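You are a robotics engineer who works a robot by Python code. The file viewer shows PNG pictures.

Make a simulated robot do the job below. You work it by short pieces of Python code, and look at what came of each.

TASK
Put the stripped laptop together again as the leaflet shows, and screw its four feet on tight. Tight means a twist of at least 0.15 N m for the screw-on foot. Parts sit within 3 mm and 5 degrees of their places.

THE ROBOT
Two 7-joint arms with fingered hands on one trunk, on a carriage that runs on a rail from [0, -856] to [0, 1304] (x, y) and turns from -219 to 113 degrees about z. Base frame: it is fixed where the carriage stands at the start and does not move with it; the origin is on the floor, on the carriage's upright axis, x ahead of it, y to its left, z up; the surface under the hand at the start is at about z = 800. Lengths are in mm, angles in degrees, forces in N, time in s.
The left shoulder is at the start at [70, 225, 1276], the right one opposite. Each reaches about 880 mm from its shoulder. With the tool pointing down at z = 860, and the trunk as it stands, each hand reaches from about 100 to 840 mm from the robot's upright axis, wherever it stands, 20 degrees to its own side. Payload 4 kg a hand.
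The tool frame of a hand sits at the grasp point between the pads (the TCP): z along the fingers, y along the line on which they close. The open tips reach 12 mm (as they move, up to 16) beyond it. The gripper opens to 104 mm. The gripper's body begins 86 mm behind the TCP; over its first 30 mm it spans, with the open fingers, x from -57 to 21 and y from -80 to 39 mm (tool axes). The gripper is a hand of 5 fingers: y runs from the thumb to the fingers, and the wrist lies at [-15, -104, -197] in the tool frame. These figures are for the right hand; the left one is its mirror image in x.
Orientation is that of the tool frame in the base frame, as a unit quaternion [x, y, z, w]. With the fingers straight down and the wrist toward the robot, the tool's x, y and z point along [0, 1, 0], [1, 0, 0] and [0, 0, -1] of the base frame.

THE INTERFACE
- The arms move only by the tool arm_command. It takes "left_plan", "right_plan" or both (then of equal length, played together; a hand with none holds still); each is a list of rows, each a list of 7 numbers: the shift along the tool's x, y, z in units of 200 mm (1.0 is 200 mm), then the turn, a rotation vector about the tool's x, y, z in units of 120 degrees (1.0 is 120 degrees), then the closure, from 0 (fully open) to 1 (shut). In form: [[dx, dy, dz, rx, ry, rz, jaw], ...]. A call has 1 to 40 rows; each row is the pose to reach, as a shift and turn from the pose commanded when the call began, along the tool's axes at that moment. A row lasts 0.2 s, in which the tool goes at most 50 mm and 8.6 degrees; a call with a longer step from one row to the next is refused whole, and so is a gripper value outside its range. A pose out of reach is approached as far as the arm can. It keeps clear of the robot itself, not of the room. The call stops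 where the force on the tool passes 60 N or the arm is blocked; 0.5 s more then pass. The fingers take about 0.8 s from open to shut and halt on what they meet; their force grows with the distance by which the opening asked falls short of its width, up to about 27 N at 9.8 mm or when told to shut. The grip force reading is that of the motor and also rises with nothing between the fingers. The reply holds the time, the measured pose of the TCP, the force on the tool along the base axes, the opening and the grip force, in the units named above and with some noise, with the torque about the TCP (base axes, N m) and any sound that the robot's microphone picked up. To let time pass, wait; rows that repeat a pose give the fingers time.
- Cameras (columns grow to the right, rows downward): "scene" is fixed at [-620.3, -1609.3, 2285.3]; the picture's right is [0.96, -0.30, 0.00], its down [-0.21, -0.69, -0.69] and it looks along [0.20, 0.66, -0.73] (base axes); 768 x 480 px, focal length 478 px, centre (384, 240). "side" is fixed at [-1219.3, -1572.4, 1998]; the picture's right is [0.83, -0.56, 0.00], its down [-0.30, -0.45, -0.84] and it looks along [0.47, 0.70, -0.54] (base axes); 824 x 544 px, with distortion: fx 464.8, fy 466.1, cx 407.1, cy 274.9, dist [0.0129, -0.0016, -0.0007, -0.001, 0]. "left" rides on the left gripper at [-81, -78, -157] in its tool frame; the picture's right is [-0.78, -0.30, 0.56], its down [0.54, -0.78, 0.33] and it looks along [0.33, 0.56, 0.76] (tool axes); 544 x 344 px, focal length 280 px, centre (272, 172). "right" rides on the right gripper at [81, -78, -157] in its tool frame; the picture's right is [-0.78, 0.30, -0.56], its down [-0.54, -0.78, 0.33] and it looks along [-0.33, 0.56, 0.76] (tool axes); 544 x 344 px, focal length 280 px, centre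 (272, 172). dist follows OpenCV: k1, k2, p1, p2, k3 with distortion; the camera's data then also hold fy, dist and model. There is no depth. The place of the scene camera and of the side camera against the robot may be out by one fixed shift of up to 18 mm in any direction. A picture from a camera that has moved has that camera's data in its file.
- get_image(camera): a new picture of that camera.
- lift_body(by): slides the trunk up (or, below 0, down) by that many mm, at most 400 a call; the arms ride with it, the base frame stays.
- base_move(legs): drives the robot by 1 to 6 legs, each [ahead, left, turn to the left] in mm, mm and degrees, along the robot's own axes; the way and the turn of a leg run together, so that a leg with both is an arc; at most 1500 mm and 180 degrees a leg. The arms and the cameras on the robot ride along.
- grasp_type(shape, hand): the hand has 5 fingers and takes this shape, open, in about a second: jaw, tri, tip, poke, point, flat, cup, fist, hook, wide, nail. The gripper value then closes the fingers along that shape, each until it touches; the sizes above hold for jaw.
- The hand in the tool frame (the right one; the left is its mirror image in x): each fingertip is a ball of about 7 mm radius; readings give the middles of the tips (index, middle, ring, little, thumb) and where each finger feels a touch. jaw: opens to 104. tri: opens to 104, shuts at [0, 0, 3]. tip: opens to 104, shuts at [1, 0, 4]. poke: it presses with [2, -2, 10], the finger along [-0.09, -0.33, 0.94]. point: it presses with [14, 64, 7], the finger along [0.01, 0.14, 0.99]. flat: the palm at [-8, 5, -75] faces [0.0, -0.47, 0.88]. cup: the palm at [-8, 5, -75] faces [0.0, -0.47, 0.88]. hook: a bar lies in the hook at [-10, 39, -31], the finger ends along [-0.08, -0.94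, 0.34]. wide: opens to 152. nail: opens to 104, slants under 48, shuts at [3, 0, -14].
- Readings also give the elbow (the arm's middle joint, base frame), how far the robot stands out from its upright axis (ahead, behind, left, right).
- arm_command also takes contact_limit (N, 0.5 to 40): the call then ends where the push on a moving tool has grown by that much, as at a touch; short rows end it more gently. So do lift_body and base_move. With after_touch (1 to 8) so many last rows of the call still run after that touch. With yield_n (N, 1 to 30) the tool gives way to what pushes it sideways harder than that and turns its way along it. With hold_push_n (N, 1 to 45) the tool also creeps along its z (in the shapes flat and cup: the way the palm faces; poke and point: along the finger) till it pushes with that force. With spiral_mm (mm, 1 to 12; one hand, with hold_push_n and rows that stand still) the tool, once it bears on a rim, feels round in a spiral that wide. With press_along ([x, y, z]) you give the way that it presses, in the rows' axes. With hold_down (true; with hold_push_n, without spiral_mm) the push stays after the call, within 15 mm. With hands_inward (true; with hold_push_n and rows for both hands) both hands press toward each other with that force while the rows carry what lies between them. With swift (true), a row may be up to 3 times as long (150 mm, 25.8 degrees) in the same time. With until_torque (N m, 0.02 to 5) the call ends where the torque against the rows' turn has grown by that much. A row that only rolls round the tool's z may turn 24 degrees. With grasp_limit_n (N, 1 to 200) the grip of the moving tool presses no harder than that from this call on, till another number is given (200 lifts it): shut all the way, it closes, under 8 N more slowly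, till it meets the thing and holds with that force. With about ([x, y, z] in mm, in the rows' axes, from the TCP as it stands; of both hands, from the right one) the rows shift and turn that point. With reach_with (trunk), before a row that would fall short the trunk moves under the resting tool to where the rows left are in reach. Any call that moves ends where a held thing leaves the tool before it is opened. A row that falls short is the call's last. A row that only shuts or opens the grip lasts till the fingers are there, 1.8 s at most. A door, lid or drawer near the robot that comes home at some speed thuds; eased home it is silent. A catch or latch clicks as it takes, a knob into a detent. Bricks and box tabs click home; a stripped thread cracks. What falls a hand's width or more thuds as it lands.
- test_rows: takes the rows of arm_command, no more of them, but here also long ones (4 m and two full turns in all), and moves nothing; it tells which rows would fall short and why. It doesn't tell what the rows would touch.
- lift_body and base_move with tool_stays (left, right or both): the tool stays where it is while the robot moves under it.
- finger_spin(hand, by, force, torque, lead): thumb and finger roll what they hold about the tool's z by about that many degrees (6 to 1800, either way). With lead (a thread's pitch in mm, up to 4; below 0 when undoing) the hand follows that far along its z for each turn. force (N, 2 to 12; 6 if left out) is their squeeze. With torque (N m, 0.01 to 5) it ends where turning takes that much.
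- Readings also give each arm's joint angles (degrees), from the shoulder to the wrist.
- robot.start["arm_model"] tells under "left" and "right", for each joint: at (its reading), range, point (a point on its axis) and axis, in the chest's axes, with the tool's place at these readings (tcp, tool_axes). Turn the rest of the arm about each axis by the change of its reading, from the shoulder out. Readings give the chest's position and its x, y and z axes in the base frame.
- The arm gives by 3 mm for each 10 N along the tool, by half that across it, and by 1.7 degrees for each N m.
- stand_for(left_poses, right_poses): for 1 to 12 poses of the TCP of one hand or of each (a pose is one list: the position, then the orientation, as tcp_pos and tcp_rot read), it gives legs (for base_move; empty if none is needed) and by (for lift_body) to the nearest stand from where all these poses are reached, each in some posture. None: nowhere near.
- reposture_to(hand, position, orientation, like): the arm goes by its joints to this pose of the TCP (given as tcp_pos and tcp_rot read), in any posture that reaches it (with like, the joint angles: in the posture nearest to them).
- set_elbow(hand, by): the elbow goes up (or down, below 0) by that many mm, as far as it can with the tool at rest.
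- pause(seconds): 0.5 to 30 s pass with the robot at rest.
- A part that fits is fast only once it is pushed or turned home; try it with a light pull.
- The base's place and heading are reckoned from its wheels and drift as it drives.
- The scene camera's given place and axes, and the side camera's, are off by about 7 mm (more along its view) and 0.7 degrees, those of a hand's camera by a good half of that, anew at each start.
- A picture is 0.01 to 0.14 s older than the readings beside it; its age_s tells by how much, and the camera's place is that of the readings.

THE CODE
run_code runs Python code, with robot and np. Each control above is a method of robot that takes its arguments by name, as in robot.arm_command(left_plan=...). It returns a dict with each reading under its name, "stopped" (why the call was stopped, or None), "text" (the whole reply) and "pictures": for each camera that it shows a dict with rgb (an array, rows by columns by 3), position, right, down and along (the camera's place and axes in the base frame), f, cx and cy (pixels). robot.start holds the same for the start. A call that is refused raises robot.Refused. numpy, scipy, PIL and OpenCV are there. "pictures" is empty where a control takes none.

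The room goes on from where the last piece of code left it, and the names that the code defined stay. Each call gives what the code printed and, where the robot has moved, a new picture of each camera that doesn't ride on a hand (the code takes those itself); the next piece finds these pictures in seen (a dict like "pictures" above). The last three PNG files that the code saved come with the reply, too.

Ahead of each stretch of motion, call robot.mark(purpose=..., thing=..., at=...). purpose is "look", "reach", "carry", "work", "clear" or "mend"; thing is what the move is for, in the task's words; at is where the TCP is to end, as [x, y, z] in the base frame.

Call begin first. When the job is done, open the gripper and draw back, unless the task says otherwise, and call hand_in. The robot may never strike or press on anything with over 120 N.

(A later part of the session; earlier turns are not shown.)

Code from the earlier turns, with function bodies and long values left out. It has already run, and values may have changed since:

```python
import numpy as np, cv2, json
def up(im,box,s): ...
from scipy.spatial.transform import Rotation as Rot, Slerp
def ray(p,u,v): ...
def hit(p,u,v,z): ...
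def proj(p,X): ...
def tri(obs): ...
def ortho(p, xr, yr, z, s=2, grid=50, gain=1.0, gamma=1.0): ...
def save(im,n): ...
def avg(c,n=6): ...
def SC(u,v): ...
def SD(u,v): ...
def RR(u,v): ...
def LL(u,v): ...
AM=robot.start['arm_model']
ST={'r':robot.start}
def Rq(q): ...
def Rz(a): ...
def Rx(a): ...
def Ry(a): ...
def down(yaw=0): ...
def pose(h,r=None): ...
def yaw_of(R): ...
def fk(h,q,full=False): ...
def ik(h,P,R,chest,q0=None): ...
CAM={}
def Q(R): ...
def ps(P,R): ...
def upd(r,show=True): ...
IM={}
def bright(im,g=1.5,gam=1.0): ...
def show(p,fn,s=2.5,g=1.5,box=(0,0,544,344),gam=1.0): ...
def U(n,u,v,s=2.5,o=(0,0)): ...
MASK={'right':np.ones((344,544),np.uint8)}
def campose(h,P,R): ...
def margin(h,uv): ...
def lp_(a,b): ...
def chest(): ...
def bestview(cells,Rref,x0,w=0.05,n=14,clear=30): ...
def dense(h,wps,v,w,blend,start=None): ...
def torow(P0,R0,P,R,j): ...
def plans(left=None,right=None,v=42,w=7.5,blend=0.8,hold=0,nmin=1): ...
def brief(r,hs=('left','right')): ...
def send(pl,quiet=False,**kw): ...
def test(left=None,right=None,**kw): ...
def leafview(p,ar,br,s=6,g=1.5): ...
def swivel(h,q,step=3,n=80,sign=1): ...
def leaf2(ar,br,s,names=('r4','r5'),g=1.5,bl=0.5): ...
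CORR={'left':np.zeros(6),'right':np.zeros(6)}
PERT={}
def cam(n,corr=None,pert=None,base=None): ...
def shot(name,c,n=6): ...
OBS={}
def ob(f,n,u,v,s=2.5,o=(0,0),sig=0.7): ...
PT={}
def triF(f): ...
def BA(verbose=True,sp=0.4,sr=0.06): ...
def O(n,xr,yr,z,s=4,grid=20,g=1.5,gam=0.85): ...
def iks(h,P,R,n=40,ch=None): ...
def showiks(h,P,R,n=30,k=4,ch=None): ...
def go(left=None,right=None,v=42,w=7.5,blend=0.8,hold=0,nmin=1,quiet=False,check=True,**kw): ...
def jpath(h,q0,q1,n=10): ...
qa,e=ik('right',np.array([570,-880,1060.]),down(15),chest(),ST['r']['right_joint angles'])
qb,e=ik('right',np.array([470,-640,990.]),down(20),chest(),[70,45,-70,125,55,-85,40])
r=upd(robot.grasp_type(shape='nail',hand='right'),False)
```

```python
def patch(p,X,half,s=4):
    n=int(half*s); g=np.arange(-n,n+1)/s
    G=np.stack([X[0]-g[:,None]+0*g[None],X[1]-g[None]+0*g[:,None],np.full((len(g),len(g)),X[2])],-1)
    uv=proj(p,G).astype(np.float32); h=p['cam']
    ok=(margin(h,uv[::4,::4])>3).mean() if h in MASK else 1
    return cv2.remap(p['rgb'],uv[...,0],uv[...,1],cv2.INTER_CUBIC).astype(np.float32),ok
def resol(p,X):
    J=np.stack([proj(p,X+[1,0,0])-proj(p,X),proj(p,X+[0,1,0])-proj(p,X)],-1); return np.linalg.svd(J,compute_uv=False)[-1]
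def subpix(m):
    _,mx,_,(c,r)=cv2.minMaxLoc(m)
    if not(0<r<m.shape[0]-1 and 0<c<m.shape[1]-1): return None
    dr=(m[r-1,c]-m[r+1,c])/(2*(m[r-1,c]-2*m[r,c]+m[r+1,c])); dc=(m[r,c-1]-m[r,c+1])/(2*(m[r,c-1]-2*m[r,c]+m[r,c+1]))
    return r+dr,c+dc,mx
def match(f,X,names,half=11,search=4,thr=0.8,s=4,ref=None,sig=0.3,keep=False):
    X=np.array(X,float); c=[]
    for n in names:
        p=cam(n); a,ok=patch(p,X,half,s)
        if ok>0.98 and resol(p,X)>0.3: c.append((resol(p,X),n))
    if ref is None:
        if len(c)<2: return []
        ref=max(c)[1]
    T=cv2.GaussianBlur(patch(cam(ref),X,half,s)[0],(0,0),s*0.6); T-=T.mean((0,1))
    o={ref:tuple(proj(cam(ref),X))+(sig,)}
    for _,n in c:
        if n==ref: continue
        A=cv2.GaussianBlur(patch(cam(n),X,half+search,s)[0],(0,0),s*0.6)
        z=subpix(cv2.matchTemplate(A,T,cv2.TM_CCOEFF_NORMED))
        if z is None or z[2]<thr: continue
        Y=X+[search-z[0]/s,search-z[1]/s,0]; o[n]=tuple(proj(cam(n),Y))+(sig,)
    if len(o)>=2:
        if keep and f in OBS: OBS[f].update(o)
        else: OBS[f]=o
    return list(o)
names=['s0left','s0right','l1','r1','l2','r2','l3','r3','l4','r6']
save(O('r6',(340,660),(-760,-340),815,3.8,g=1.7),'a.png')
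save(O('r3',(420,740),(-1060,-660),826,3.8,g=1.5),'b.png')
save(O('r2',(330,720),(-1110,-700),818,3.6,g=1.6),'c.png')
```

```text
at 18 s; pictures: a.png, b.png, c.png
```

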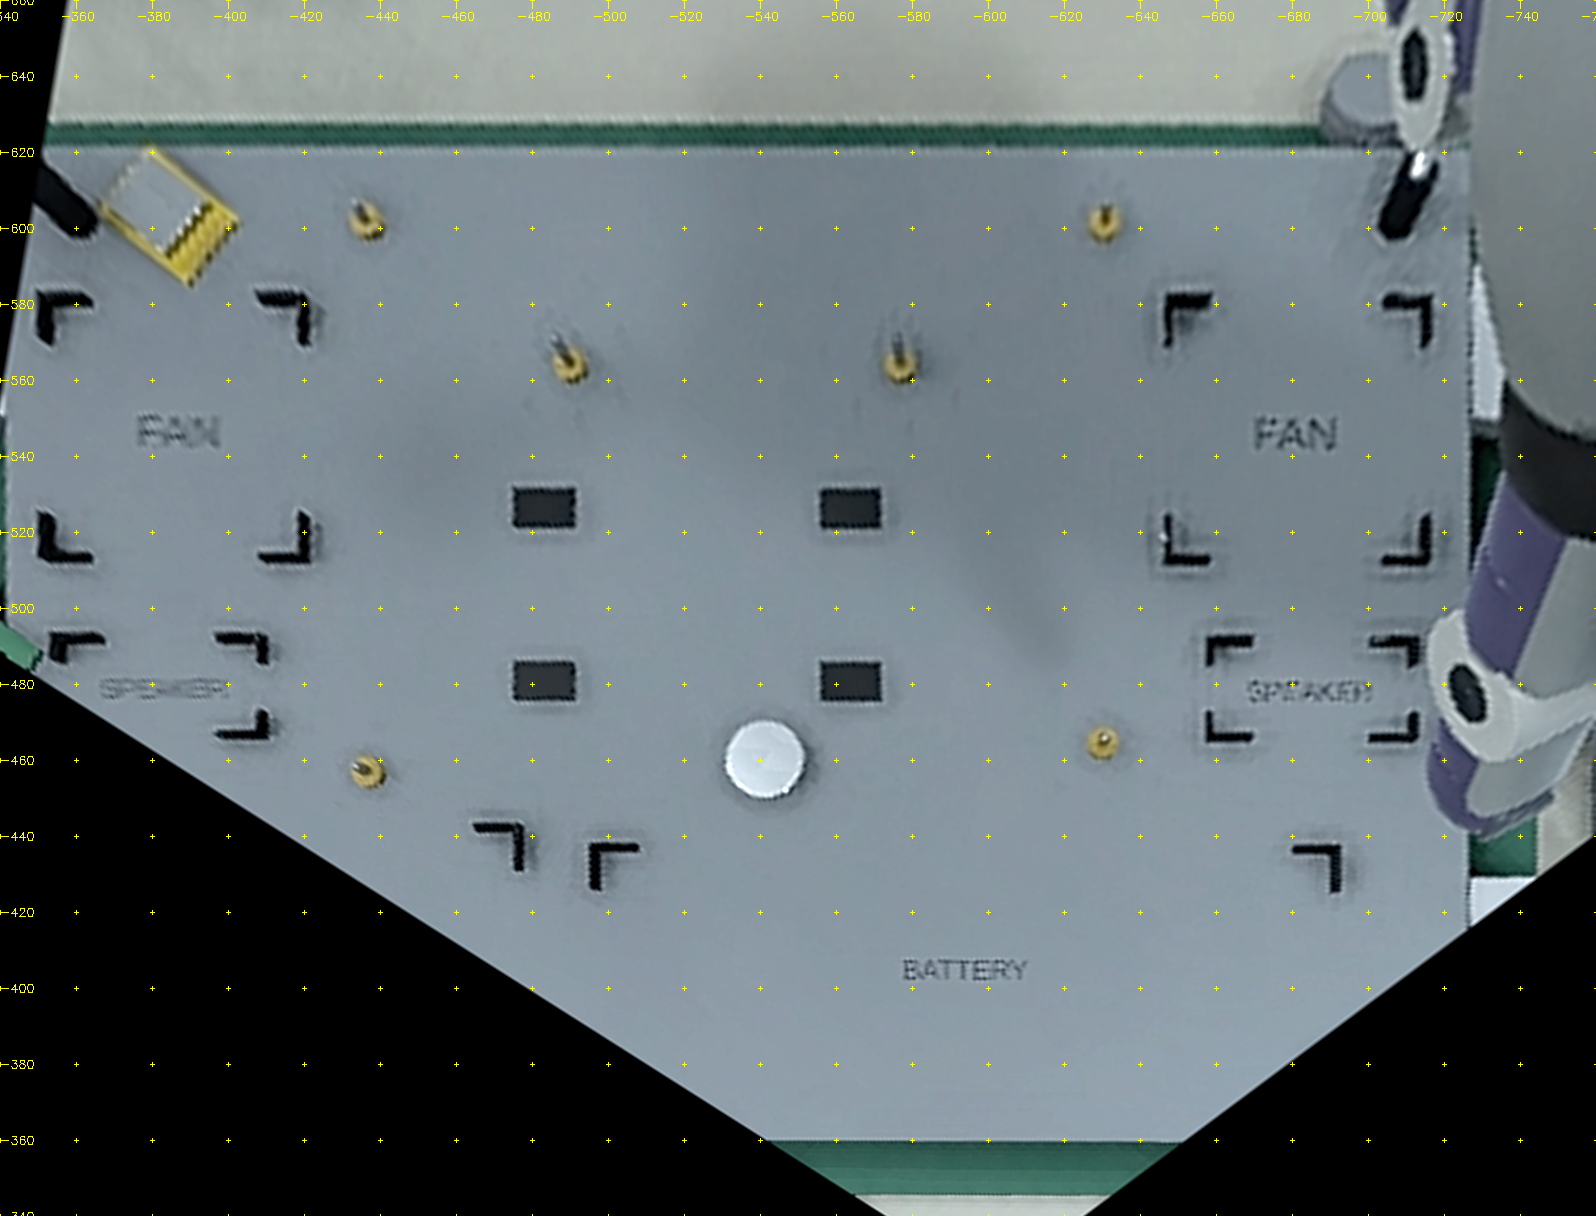

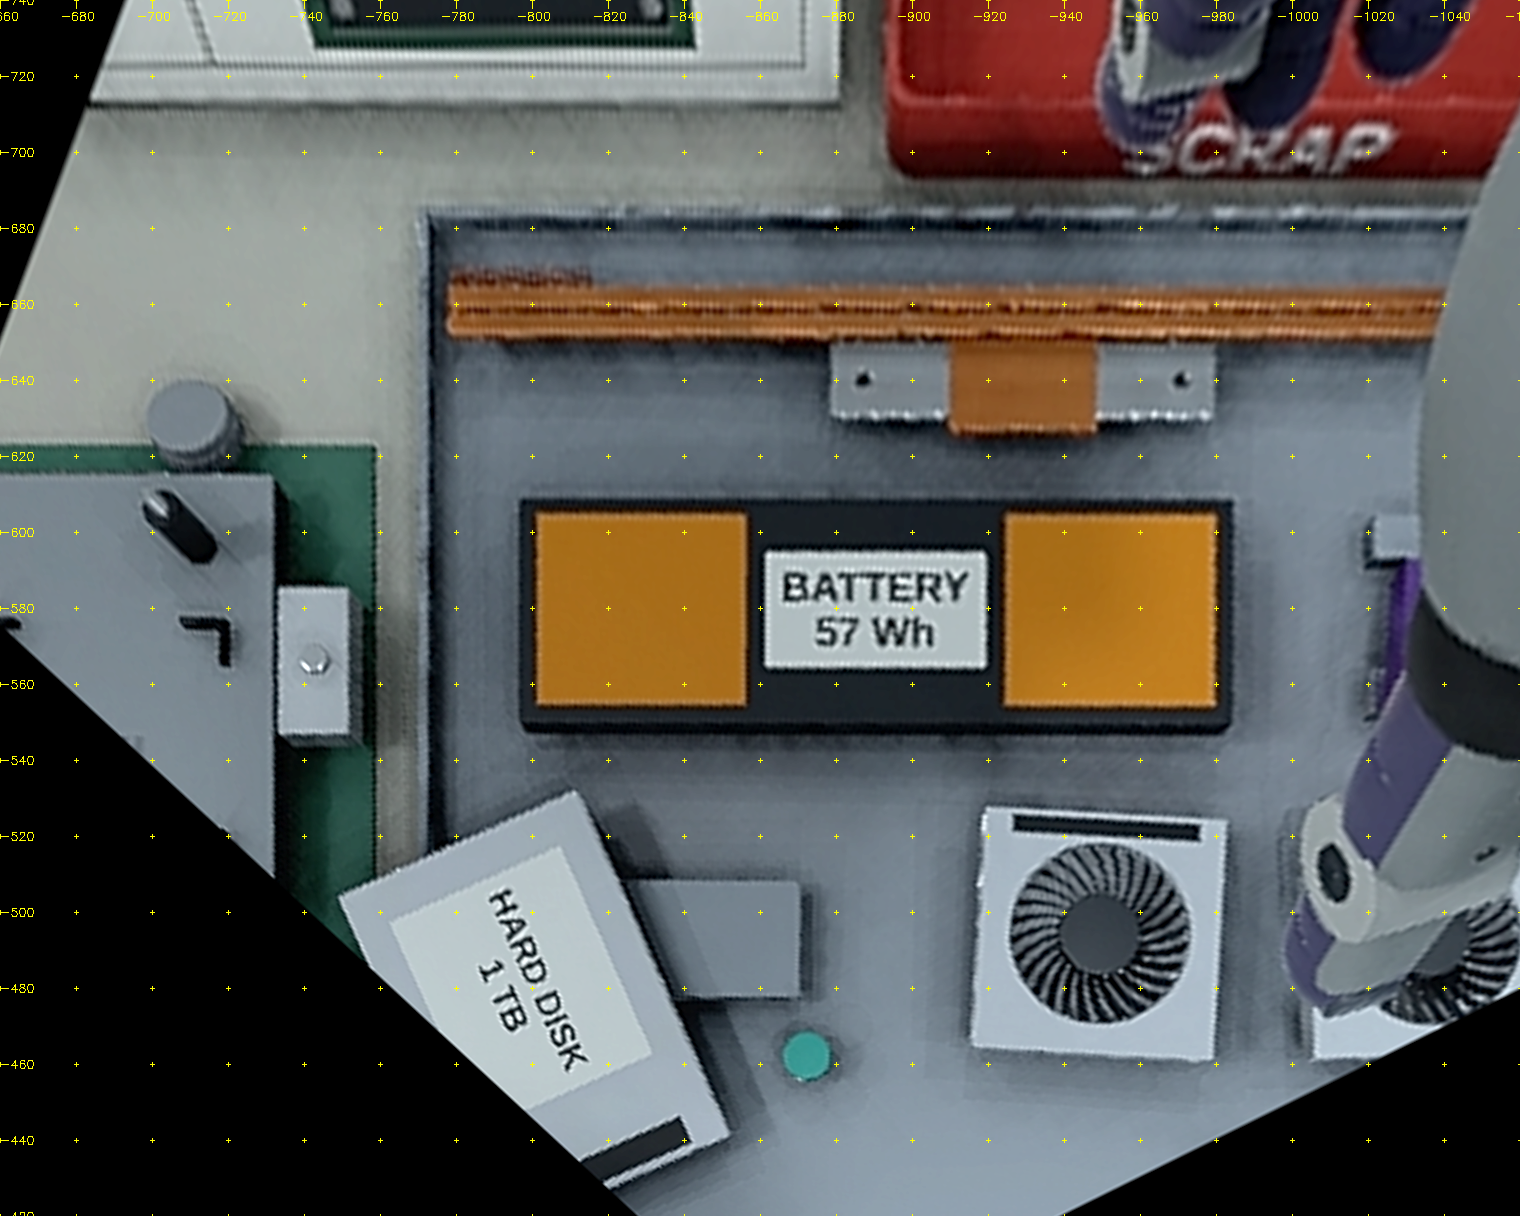

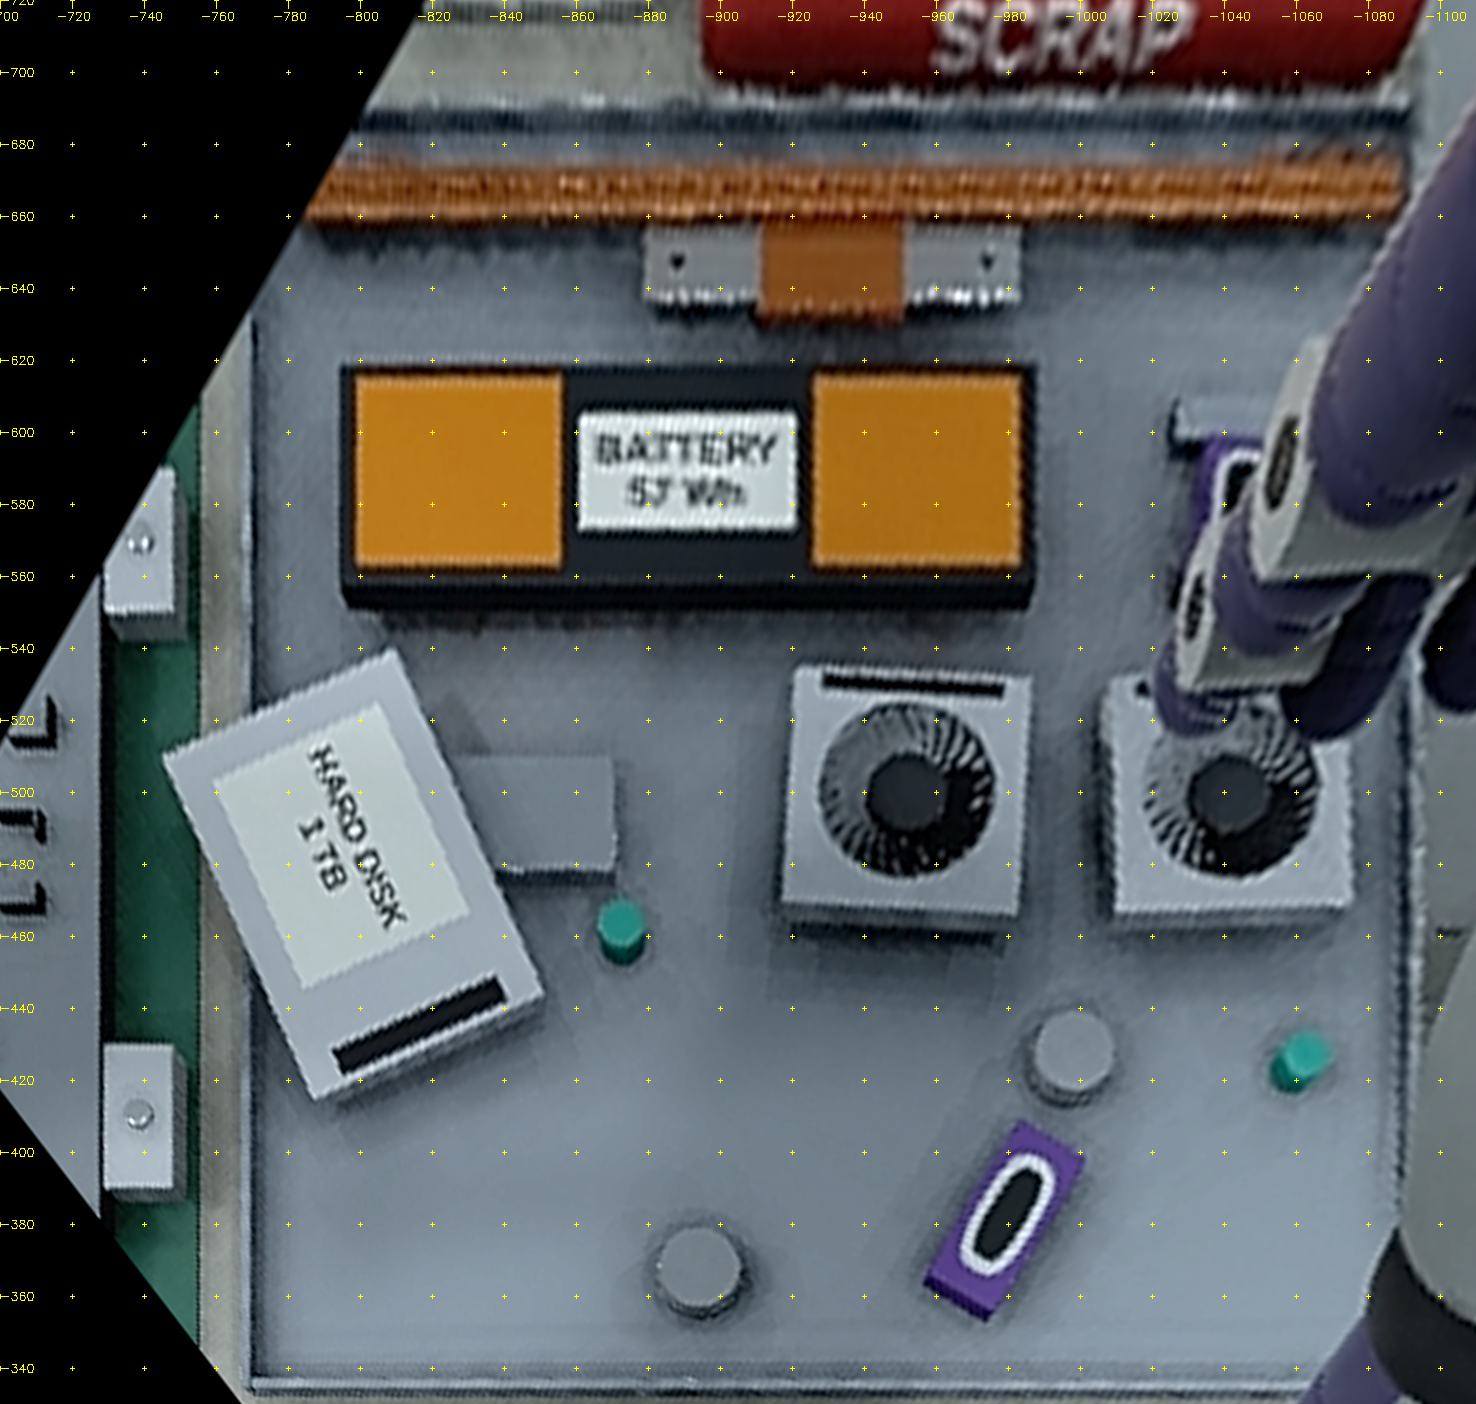

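```python
CH={'A':(526.5,-485,816),'B':(481.5,-485,816),'C':(526.5,-565,816),'D':(481.5,-565,816),'tFANL':(547,-388,814),'tFANR':(546,-682,814),'tSPL':(479,-385,814),'tSPR':(478,-686,814),'tDRV':(406,-428,814),'tBAT':(405,-594,814),
 'k1':(440,-476,816),'k2':(434,-500,816),'k3':(434,-689,816),'k4':(517,-419,816),'k5':(578,-419,816),'k6':(578,-651,816),'k7':(516,-651,816),'k8':(578,-713,816),'k9':(516,-713,816),'k10':(578,-358,816),'k11':(517,-358,816),'k12':(373,-478,816),'k13':(377,-503,816),
 'coin':(460.5,-543,817),'clFR':(571,-739,817),'clFL':(572,-333,816),'clNR':(411,-739,817),'matFR':(634.8,-751,806),'matFL':(635.5,-322.5,806)}
for f in ['b1','b2','b3','b4','b5','b6','soNL','soFL','soFR','soNR']: OBS.pop(f,None)
TR={'b1':(605,-801,826),'b3':(556,-857,826),'b4':(554,-801,826),'b2':(604,-857,826),'b5':(555,-980,826),'b6':(604,-980,826),'b7':(604,-924,826),'hdd1':(495,-795,824),'hdd2':(468,-808,824),'fan1':(495,-950,826),'hp1':(640,-887,826),'hp2':(640,-970,826)}
BD={'bh1':PT['bh1'],'bh2':PT['bh2'],'bs1':PT['bs1'],'bs2':PT['bs2'],'bh3':PT['bh3'],'bc1':(457,-136,818),'bc2':(440,-161,818),'bc3':(423,-186,818),'bc4':(406,-211,818),'cpu1':(473,-200,820),'cpu2':(433,-211,820),'cpu3':(456,-226,820),'cpu4':(451,-184,820),'bb1':(513,-240,819),'bb2':(503,-256,819),'bb3':(552,-180,819),'bb4':(578,-198,819),'bb5':(490,-330,819)}
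for it in range(2):
    for D,hf in ((CH,12),(TR,10),(BD,8)):
        for f,X in D.items():
            X=np.array(X,float)
            if it and f in PT and abs(PT[f][2]-X[2])<5: X=PT[f]
            match(f,X,names,half=hf,search=7 if it==0 else 3)
    BA(verbose=it==1)
print({n:np.round(v,2).tolist() for n,v in PERT.items()})
```

```text
cost 24.8 n 163 
L [-5.49  2.2  -0.05 -0.08  0.2   0.02] +- [1.87 1.89 2.   0.13 0.16 0.1 ] 
R [ 2.31  4.86  2.68 -0.28  0.06 -0.66] +- [2.01 1.86 2.04 0.14 0.15 0.09] 
base {0: array([0.06, 0.64, 0.04])}
cost 23.9 n 158 
L [-5.5   2.22 -0.02 -0.08  0.19  0.02] +- [1.87 1.89 2.   0.13 0.16 0.1 ] 
R [ 2.23  4.77  2.62 -0.29  0.07 -0.66] +- [2.01 1.87 2.04 0.14 0.15 0.09] 
base {0: array([0.04, 0.63, 0.05])}
A [ 523.08 -484.99  816.39] [1.83 1.83 2.41] {'l3': [0.0, 0.0], 's0right': [-0.0, -0.0], 'r6': [0.0, -0.0]}
B [ 478.34 -484.78  816.21] [1.8  1.81 2.38] {'l3': [-0.0, 0.1], 's0right': [0.0, -0.0], 'r6': [0.0, 0.0]}
C [ 522.82 -564.67  816.47] [1.84 1.81 2.29] {'l3': [0.0, 0.2], 's0right': [0.0, 0.0], 'l1': [-0.2, 0.1], 'l2': [-0.0, -0.1], 'r6': [0.2, 0.1]}
D [ 479.96 -568.12  816.58] [1.89 1.8  2.6 ] {'r6': [0.0, -0.0], 's0right': [-0.0, 0.0]}
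matFL [ 633.97 -324.42  803.02] [1.96 1.89 2.46] {'s0left': [0.0, -0.1], 's0right': [-0.1, 0.1], 'l3': [-0.0, 0.0]}
clFL [ 571.19 -332.99  812.37] [1.92 1.91 2.47] {'l3': [0.1, -0.4], 's0right': [-0.1, -0.4], 'l2': [0.3, 0.4]}
matFR [ 632.87 -752.67  803.46] [2.1  1.88 2.43] {'l2': [0.1, -0.1], 'l1': [-0.1, -0.3], 'r1': [0.0, 0.1], 'r3': [-0.3, 0.0]}
clFR [ 568.67 -740.09  814.51] [1.98 1.83 2.34] {'l2': [-0.0, 0.0], 'l1': [0.1, 0.1], 'r1': [-0.2, -0.0], 'r3': [0.2, -0.1]}
bh1 [ 585.94 -181.04  815.88] [1.9  1.84 2.46] {'s0left': [0.0, -0.2], 's0right': [-0.3, -0.0], 'l4': [0.1, -0.0]}
bh2 [ 473.2  -105.49  814.75] [1.9  1.9  2.85] {'s0right': [0.0, 0.2], 's0left': [-0.0, 0.2], 'l4': [-0.1, -0.2]}
bs1 [ 474.69 -170.03  814.8 ] [1.81 1.81 2.35] {'l4': [-0.0, -0.2], 's0left': [-0.0, 0.0], 's0right': [-0.1, 0.1], 'l3': [0.1, 0.0]}
bs2 [ 425.99 -241.34  815.79] [1.9  1.88 2.86] {'s0right': [0.1, -0.1], 'l4': [0.0, 0.1]}
bh3 [ 484.33 -344.36  817.09] [1.82 1.85 2.53] {'l3': [-0.0, -0.0], 's0right': [0.0, 0.0]}
tFANL [ 543.35 -388.86  815.15] [1.82 1.87 2.4 ] {'l3': [0.0, -0.0], 's0right': [-0.0, 0.1], 'r6': [0.0, -0.0]}
tFANR [ 542.98 -683.04  815.59] [1.93 1.8  2.32] {'l2': [0.0, -0.0], 'l1': [-0.0, -0.0], 'r1': [0.0, -0.0], 'r6': [-0.0, 0.0]}
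tSPL [ 475.93 -385.5   815.17] [1.82 1.84 2.56] {'l3': [-0.0, -0.0], 's0right': [0.0, 0.0]}
tSPR [ 475.4  -686.51  815.93] [1.88 1.76 2.36] {'l2': [-0.2, -0.0], 'l1': [0.2, 0.1], 'r1': [0.1, 0.0]}
tDRV [ 403.29 -428.04  815.81] [1.78 1.79 2.48] {'l3': [0.0, 0.0], 's0right': [-0.0, -0.0]}
k1 [ 437.19 -475.67  816.83] [1.78 1.8  2.35] {'l3': [-0.1, -0.1], 's0right': [0.1, 0.2], 'r6': [-0.0, 0.0]}
k2 [ 430.82 -499.34  817.76] [1.79 1.79 2.36] {'l3': [-0.1, 0.1], 's0right': [0.1, 0.2], 'r6': [0.1, 0.0]}
k4 [ 513.78 -419.2   816.34] [1.8  1.85 2.38] {'l3': [-0.0, 0.0], 's0right': [0.0, -0.1], 'r6': [-0.0, 0.0]}
k5 [ 574.54 -419.38  816.44] [1.87 1.88 2.43] {'l3': [-0.1, -0.0], 's0right': [-0.0, 0.1], 'r6': [0.0, -0.0]}
k6 [ 574.75 -652.39  817.87] [1.96 1.81 2.47] {'l2': [0.0, -0.0], 'l1': [-0.1, 0.0], 'r6': [0.0, 0.0]}
k7 [ 513.21 -652.11  817.09] [1.89 1.77 2.31] {'l2': [0.0, -0.0], 'l1': [0.1, 0.3], 'r1': [0.2, -0.1], 'r6': [-0.1, -0.2]}
k8 [ 574.77 -713.82  817.18] [1.97 1.83 2.3 ] {'l2': [0.0, 0.0], 'l1': [-0.1, -0.0], 'r1': [0.1, 0.1], 'r3': [-0.1, -0.0], 'r6': [0.0, 0.1]}
k9 [ 513.11 -713.77  816.97] [1.92 1.79 2.38] {'l2': [0.0, 0.0], 'l1': [-0.0, 0.1], 'r1': [0.1, -0.0]}
k10 [ 573.74 -359.5   817.28] [1.89 1.89 2.43] {'l3': [0.1, 0.0], 's0right': [-0.0, -0.0], 'l2': [-0.1, -0.0]}
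k11 [ 513.93 -358.89  816.47] [1.79 1.86 2.38] {'l3': [0.0, -0.1], 's0right': [0.0, -0.1], 'r6': [-0.1, 0.0]}
coin [ 457.09 -542.25  819.22] [1.8  1.79 2.39] {'l3': [-0.1, 0.0], 's0right': [0.1, 0.1], 'r6': [0.0, 0.0]}
clNR [ 406.51 -742.56  819.18] [2.68 2.42 4.82] {'r2': [0.0, -0.0], 'r1': [-0.1, 0.0]}
b1 [ 603.62 -803.42  821.27] [2.06 1.88 2.35] {'l2': [0.1, -0.1], 'l1': [0.0, -0.2], 'r1': [-0.3, -0.1], 'r2': [-0.3, 0.1], 'r3': [0.1, -0.0]}
b3 [ 554.55 -859.08  823.3 ] [2.1  1.88 2.38] {'r3': [-0.0, 0.1], 'r1': [0.0, -0.1], 'r2': [0.1, -0.0], 'r6': [-0.1, -0.0]}
b4 [ 553.67 -802.01  821.15] [2.   1.85 2.38] {'l2': [-0.0, -0.0], 'l1': [0.0, -0.1], 'r3': [-0.1, 0.0]}
b2 [ 603.28 -858.74  822.8 ] [2.37 1.91 2.78] {'r3': [-0.0, -0.0], 'r1': [0.0, 0.0], 'r2': [0.0, 0.0]}
b5 [ 554.24 -983.09  822.77] [2.25 2.04 2.71] {'r3': [0.0, 0.1], 'r1': [0.1, -0.1], 'r2': [-0.2, 0.0]}
b6 [ 603.03 -982.43  823.59] [2.46 2.08 2.85] {'r3': [-0.0, 0.0], 'r1': [0.0, 0.0], 'r2': [-0.0, -0.0]}
b7 [ 602.96 -926.21  823.74] [2.26 1.98 2.5 ] {'r3': [0.0, -0.0], 'r1': [-0.1, 0.0], 'r2': [-0.0, 0.0], 'r6': [-0.0, 0.0]}
hdd1 [ 493.22 -796.64  821.91] [1.94 1.8  2.44] {'r3': [-0.0, -0.0], 'r1': [-0.0, -0.0], 'r2': [0.1, 0.0]}
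hdd2 [ 466.24 -809.52  820.66] [1.91 1.78 2.41] {'r3': [-0.0, -0.0], 'r1': [-0.1, -0.0], 'r2': [0.1, 0.0]}
hp1 [ 647.39 -887.19  815.4 ] [3.66 1.98 4.48] {'r3': [-0.1, -0.0], 'r1': [0.1, 0.0]}
hp2 [ 646.77 -973.    816.41] [3.4  2.24 4.09] {'r3': [0.1, 0.0], 'r1': [-0.1, -0.0]}
bc1 [ 454.89 -136.26  816.29] [1.82 1.8  2.42] {'l4': [0.0, -0.1], 's0left': [-0.1, 0.2], 's0right': [0.1, 0.0]}
bc3 [ 420.13 -185.99  818.2 ] [1.81 1.8  2.44] {'l4': [0.0, 0.0], 's0right': [0.0, -0.0]}
cpu1 [ 470.88 -200.43  817.86] [1.81 1.81 2.33] {'l4': [-0.0, 0.1], 's0left': [0.0, 0.0], 's0right': [0.2, -0.2], 'l3': [0.1, 0.1]}
cpu2 [ 430.67 -211.5   818.  ] [1.82 1.81 2.42] {'l4': [0.0, 0.0], 's0right': [0.0, -0.0]}
cpu3 [ 453.59 -226.54  818.39] [1.84 1.82 2.42] {'l4': [0.0, 0.1], 's0right': [0.1, -0.1]}
cpu4 [ 449.69 -184.66  816.66] [1.81 1.8  2.39] {'l4': [-0.1, -0.2], 's0left': [0.0, 0.1], 's0right': [-0.1, 0.2]}
bb1 [ 509.9  -240.24  819.23] [1.85 1.83 2.37] {'l4': [0.0, 0.0], 's0left': [-0.0, 0.0], 's0right': [0.0, -0.0]}
bb2 [ 499.99 -256.28  819.03] [1.89 1.84 2.43] {'l4': [0.0, 0.0], 's0right': [0.0, -0.0]}
bb3 [ 548.77 -180.37  818.45] [1.87 1.83 2.43] {'l4': [0.1, 0.1], 's0left': [0.1, -0.2], 's0right': [-0.0, -0.2]}
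bb4 [ 575.61 -198.08  818.71] [1.89 1.84 2.44] {'s0left': [-0.1, 0.0], 's0right': [0.0, -0.0], 'l4': [0.1, 0.0]}
bc2 [ 440.2  -160.96  817.25] [1.83 1.8  2.49] {'l4': [0.0, 0.0], 's0right': [0.0, -0.0]}
{'l1': [-0.13, -0.0, -0.23, -0.02, -0.01, -0.01], 'l2': [0.21, -0.13, -0.08, 0.0, 0.04, -0.05], 'l3': [-0.14, 0.23, 0.33, -0.0, -0.03, 0.03], 'l4': [0.19, -0.07, 0.01, 0.01, 0.03, 0.02], 'r1': [-0.03, -0.29, 0.04, 0.04, 0.0, 0.03], 'r2': [-0.07, 0.22, 0.19, -0.04, -0.01, -0.02], 'r3': [-0.22, 0.04, -0.24, 0.0, -0.04, -0.01], 's0left': [-0.22, 0.02, -0.04, 0.0, -0.03, 0.02], 's0right': [0.22, 0.04, -0.1, -0.0, 0.03, -0.01], 'r6': [0.15, 0.08, 0.15, -0.01, 0.02, -0.0]}
at 18 s; pictures: none, as the robot has not moved
```

```python
qa=np.array(ST['r']['left_joint angles'])
for z in (900,930):
    o=showiks('left',[451,-206,z],down(146.7),k=3)
qb,e=ik('left',np.array([451,-206,920.]),down(146.7),chest(),[90,50,-112,100,-85,100,12]); print(qb,e)
jpath('left',qa,qb)
def toolcam(h,n=None):
    t,C=CAM[h]; c=CORR[h]
    M=C@Rot.from_rotvec(np.radians(c[3:])).as_matrix()
    return dict(position=t+C@c[:3],right=M[:,0],down=M[:,1],along=M[:,2],f=279.5,cx=272.,cy=172.)
def tipsimg(n,s=5,box=(190,110,380,344),g=1.8):
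    p=IM[n]; h=p['cam']; c=toolcam(h); im=up(bright(p['rgb'],g),box,s).copy()
    for k in (0,4):
        X=np.array(p['state'][h+'_fingertips'][k]); uv=proj(c,X); d=(X-c['position'])@c['along']
        ctr=tuple(int(round(a)) for a in (uv-box[:2]+.5)*s-.5); cv2.circle(im,ctr,int(7*279.5/d*s),(255,255,0),1); cv2.drawMarker(im,ctr,(255,0,0),0,8,1)
    return im
save(np.hstack([tipsimg('l4',4,(180,110,364,344)),tipsimg('r3',4,(180,110,364,344))]),'a.png')
```

```text
left [451, -206, 900] yaw 147 7 solutions
   margin 4 [ 103.   47. -123.   97.  105. -103. -168.] elbow [ 312.  -78. 1223.]
   margin 0 [ -66.  140.   40.   97.  113.  -92. -172.] elbow [ 323. -105. 1272.]
   margin 0 [ 86.  51. -99.  97. -85. 115.  14.] elbow [ 299.  -62. 1160.]
left [451, -206, 930] yaw 147 16 solutions
   margin 9 [ 106.   48. -121.   98.  -74.  106.   12.] elbow [ 305.  -74. 1234.]
   margin 5 [ 101.   50. -113.   98.  -77.  110.   13.] elbow [ 302.  -67. 1212.]
   margin 4 [ 100.   50. -113.   98.  -77.  111.   13.] elbow [ 302.  -67. 1212.]
[  97.24   50.12 -110.21   97.73  -78.85  110.97   13.58] 3.4740077534590696e-05
[ 66. 103. -74. 120.  77. -47.  24.] [432. -71. 960.] z-axis [-0. -0. -1.] elbow [  21.   21. 1206.]
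[ 69.  98. -77. 118.  61. -31.  23.] [510. -85. 987.] z-axis [ 0.3  0.1 -0.9] elbow [  48.   25. 1191.]
[ 72.  92. -81. 116.  46. -15.  22.] [ 566. -126. 1023.] z-axis [ 0.6  0.1 -0.8] elbow [  77.   26. 1179.]
[ 75.  87. -85. 113.  30.   1.  21.] [ 593. -189. 1056.] z-axis [ 0.8 -0.  -0.6] elbow [ 107.   24. 1170.]
[ 78.  82. -88. 111.  14.  16.  20.] [ 589. -263. 1071.] z-axis [ 0.9 -0.2 -0.4] elbow [ 138.   19. 1164.]
[ 82.  77. -92. 109.  -1.  32.  19.] [ 559. -329. 1061.] z-axis [ 0.8 -0.5 -0.3] elbow [ 168.   12. 1162.]
[ 85.  71. -96. 107. -17.  48.  18.] [ 514. -370. 1027.] z-axis [ 0.6 -0.7 -0.4] elbow [ 198.    1. 1164.]
[ 88.  66. -99. 104. -32.  64.  17.] [ 470. -375.  977.] z-axis [ 0.4 -0.7 -0.5] elbow [ 227.  -12. 1168.]
[  91.   61. -103.  102.  -48.   79.   16.] [ 440. -341.  931.] z-axis [ 0.2 -0.7 -0.7] elbow [ 255.  -28. 1176.]
[  94.   55. -107.  100.  -63.   95.   15.] [ 434. -278.  907.] z-axis [ 0.  -0.4 -0.9] elbow [ 280.  -46. 1186.]
[  97.   50. -110.   98.  -79.  111.   14.] [ 451. -206.  920.] z-axis [-0. -0. -1.] elbow [ 303.  -66. 1200.]
at 18 s; pictures: a.png
```

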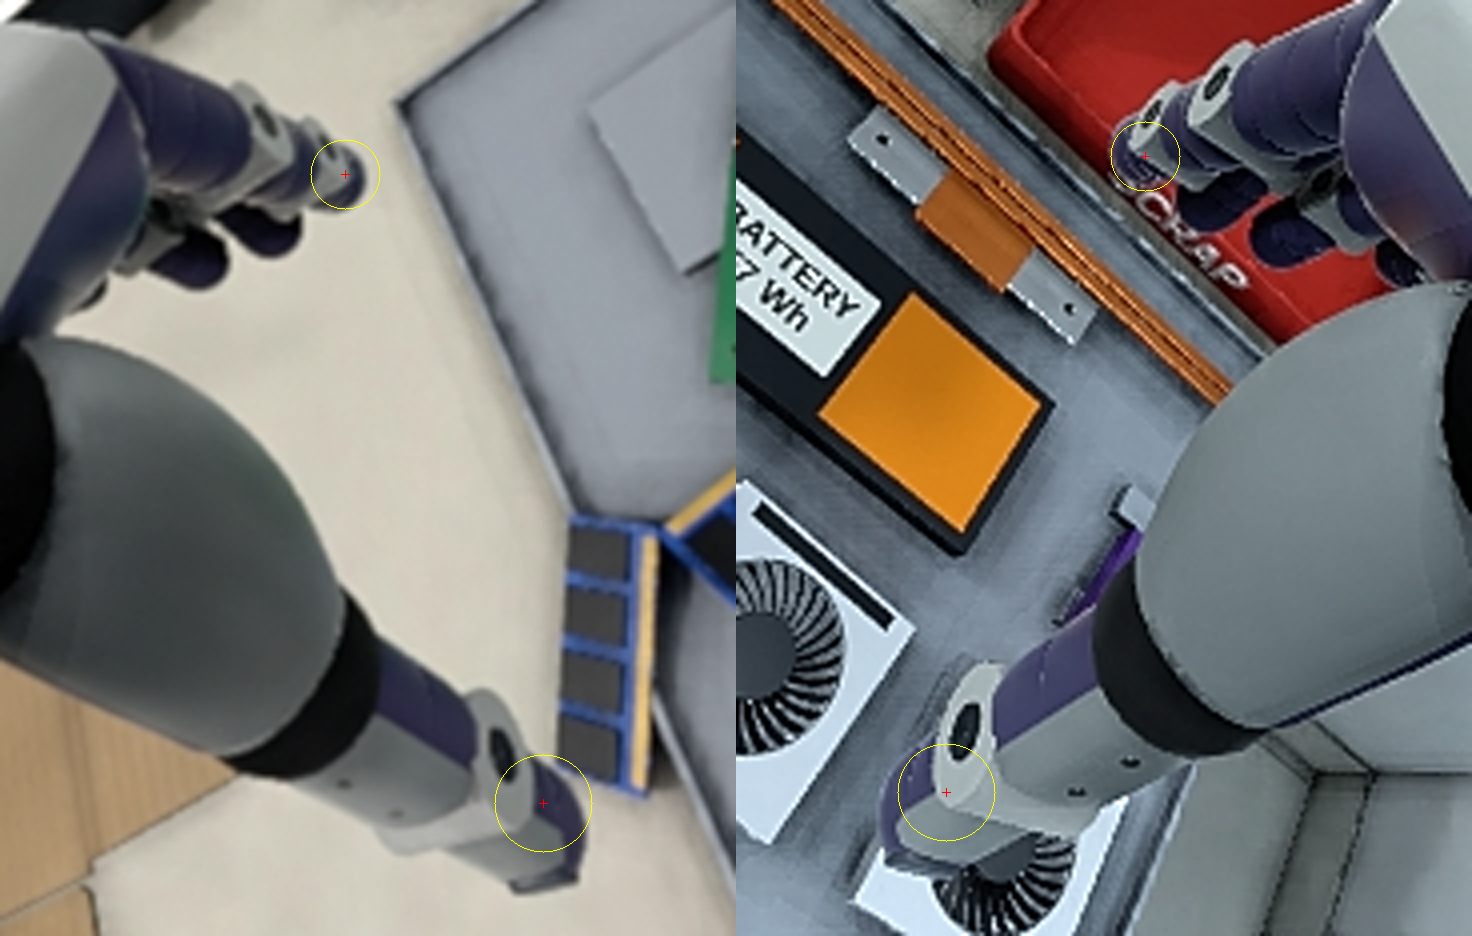

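```python
robot.mark(purpose='reach',thing='main board',at=[451,-206,925])
r=upd(robot.grasp_type(shape='nail',hand='left'),False)
r=upd(robot.reposture_to(hand='left',position=[451,-206,925],orientation=Q(down(146.7)),like=[106,48,-121,98,-74,106,12]),False); brief(r,['left']); print(r['left_fingertips'])
shot('l5','left'); show(IM['l5'],'a.png')
save(O('l5',(330,660),(-380,20),816),'b.png')
```

```text
t=22.6 stopped=None
 left [ 451.6 -205.2  925.2] yaw 146.6 tilt 0.0 F [0.4, 0.4, 0.6] T [-0.01, -0.02, 0.0] gap 104.0 grip 0.1 q [104, 48, -119, 98, -75, 107, 12]
[[-0.5, 57.6, 2.1], [8.9, -3.9, -47.0], [25.1, -6.6, -54.7], [35.8, -7.9, -62.1], [-0.2, -59.5, 2.3]]
at 23 s; pictures: scene, side, a.png, b.png
```

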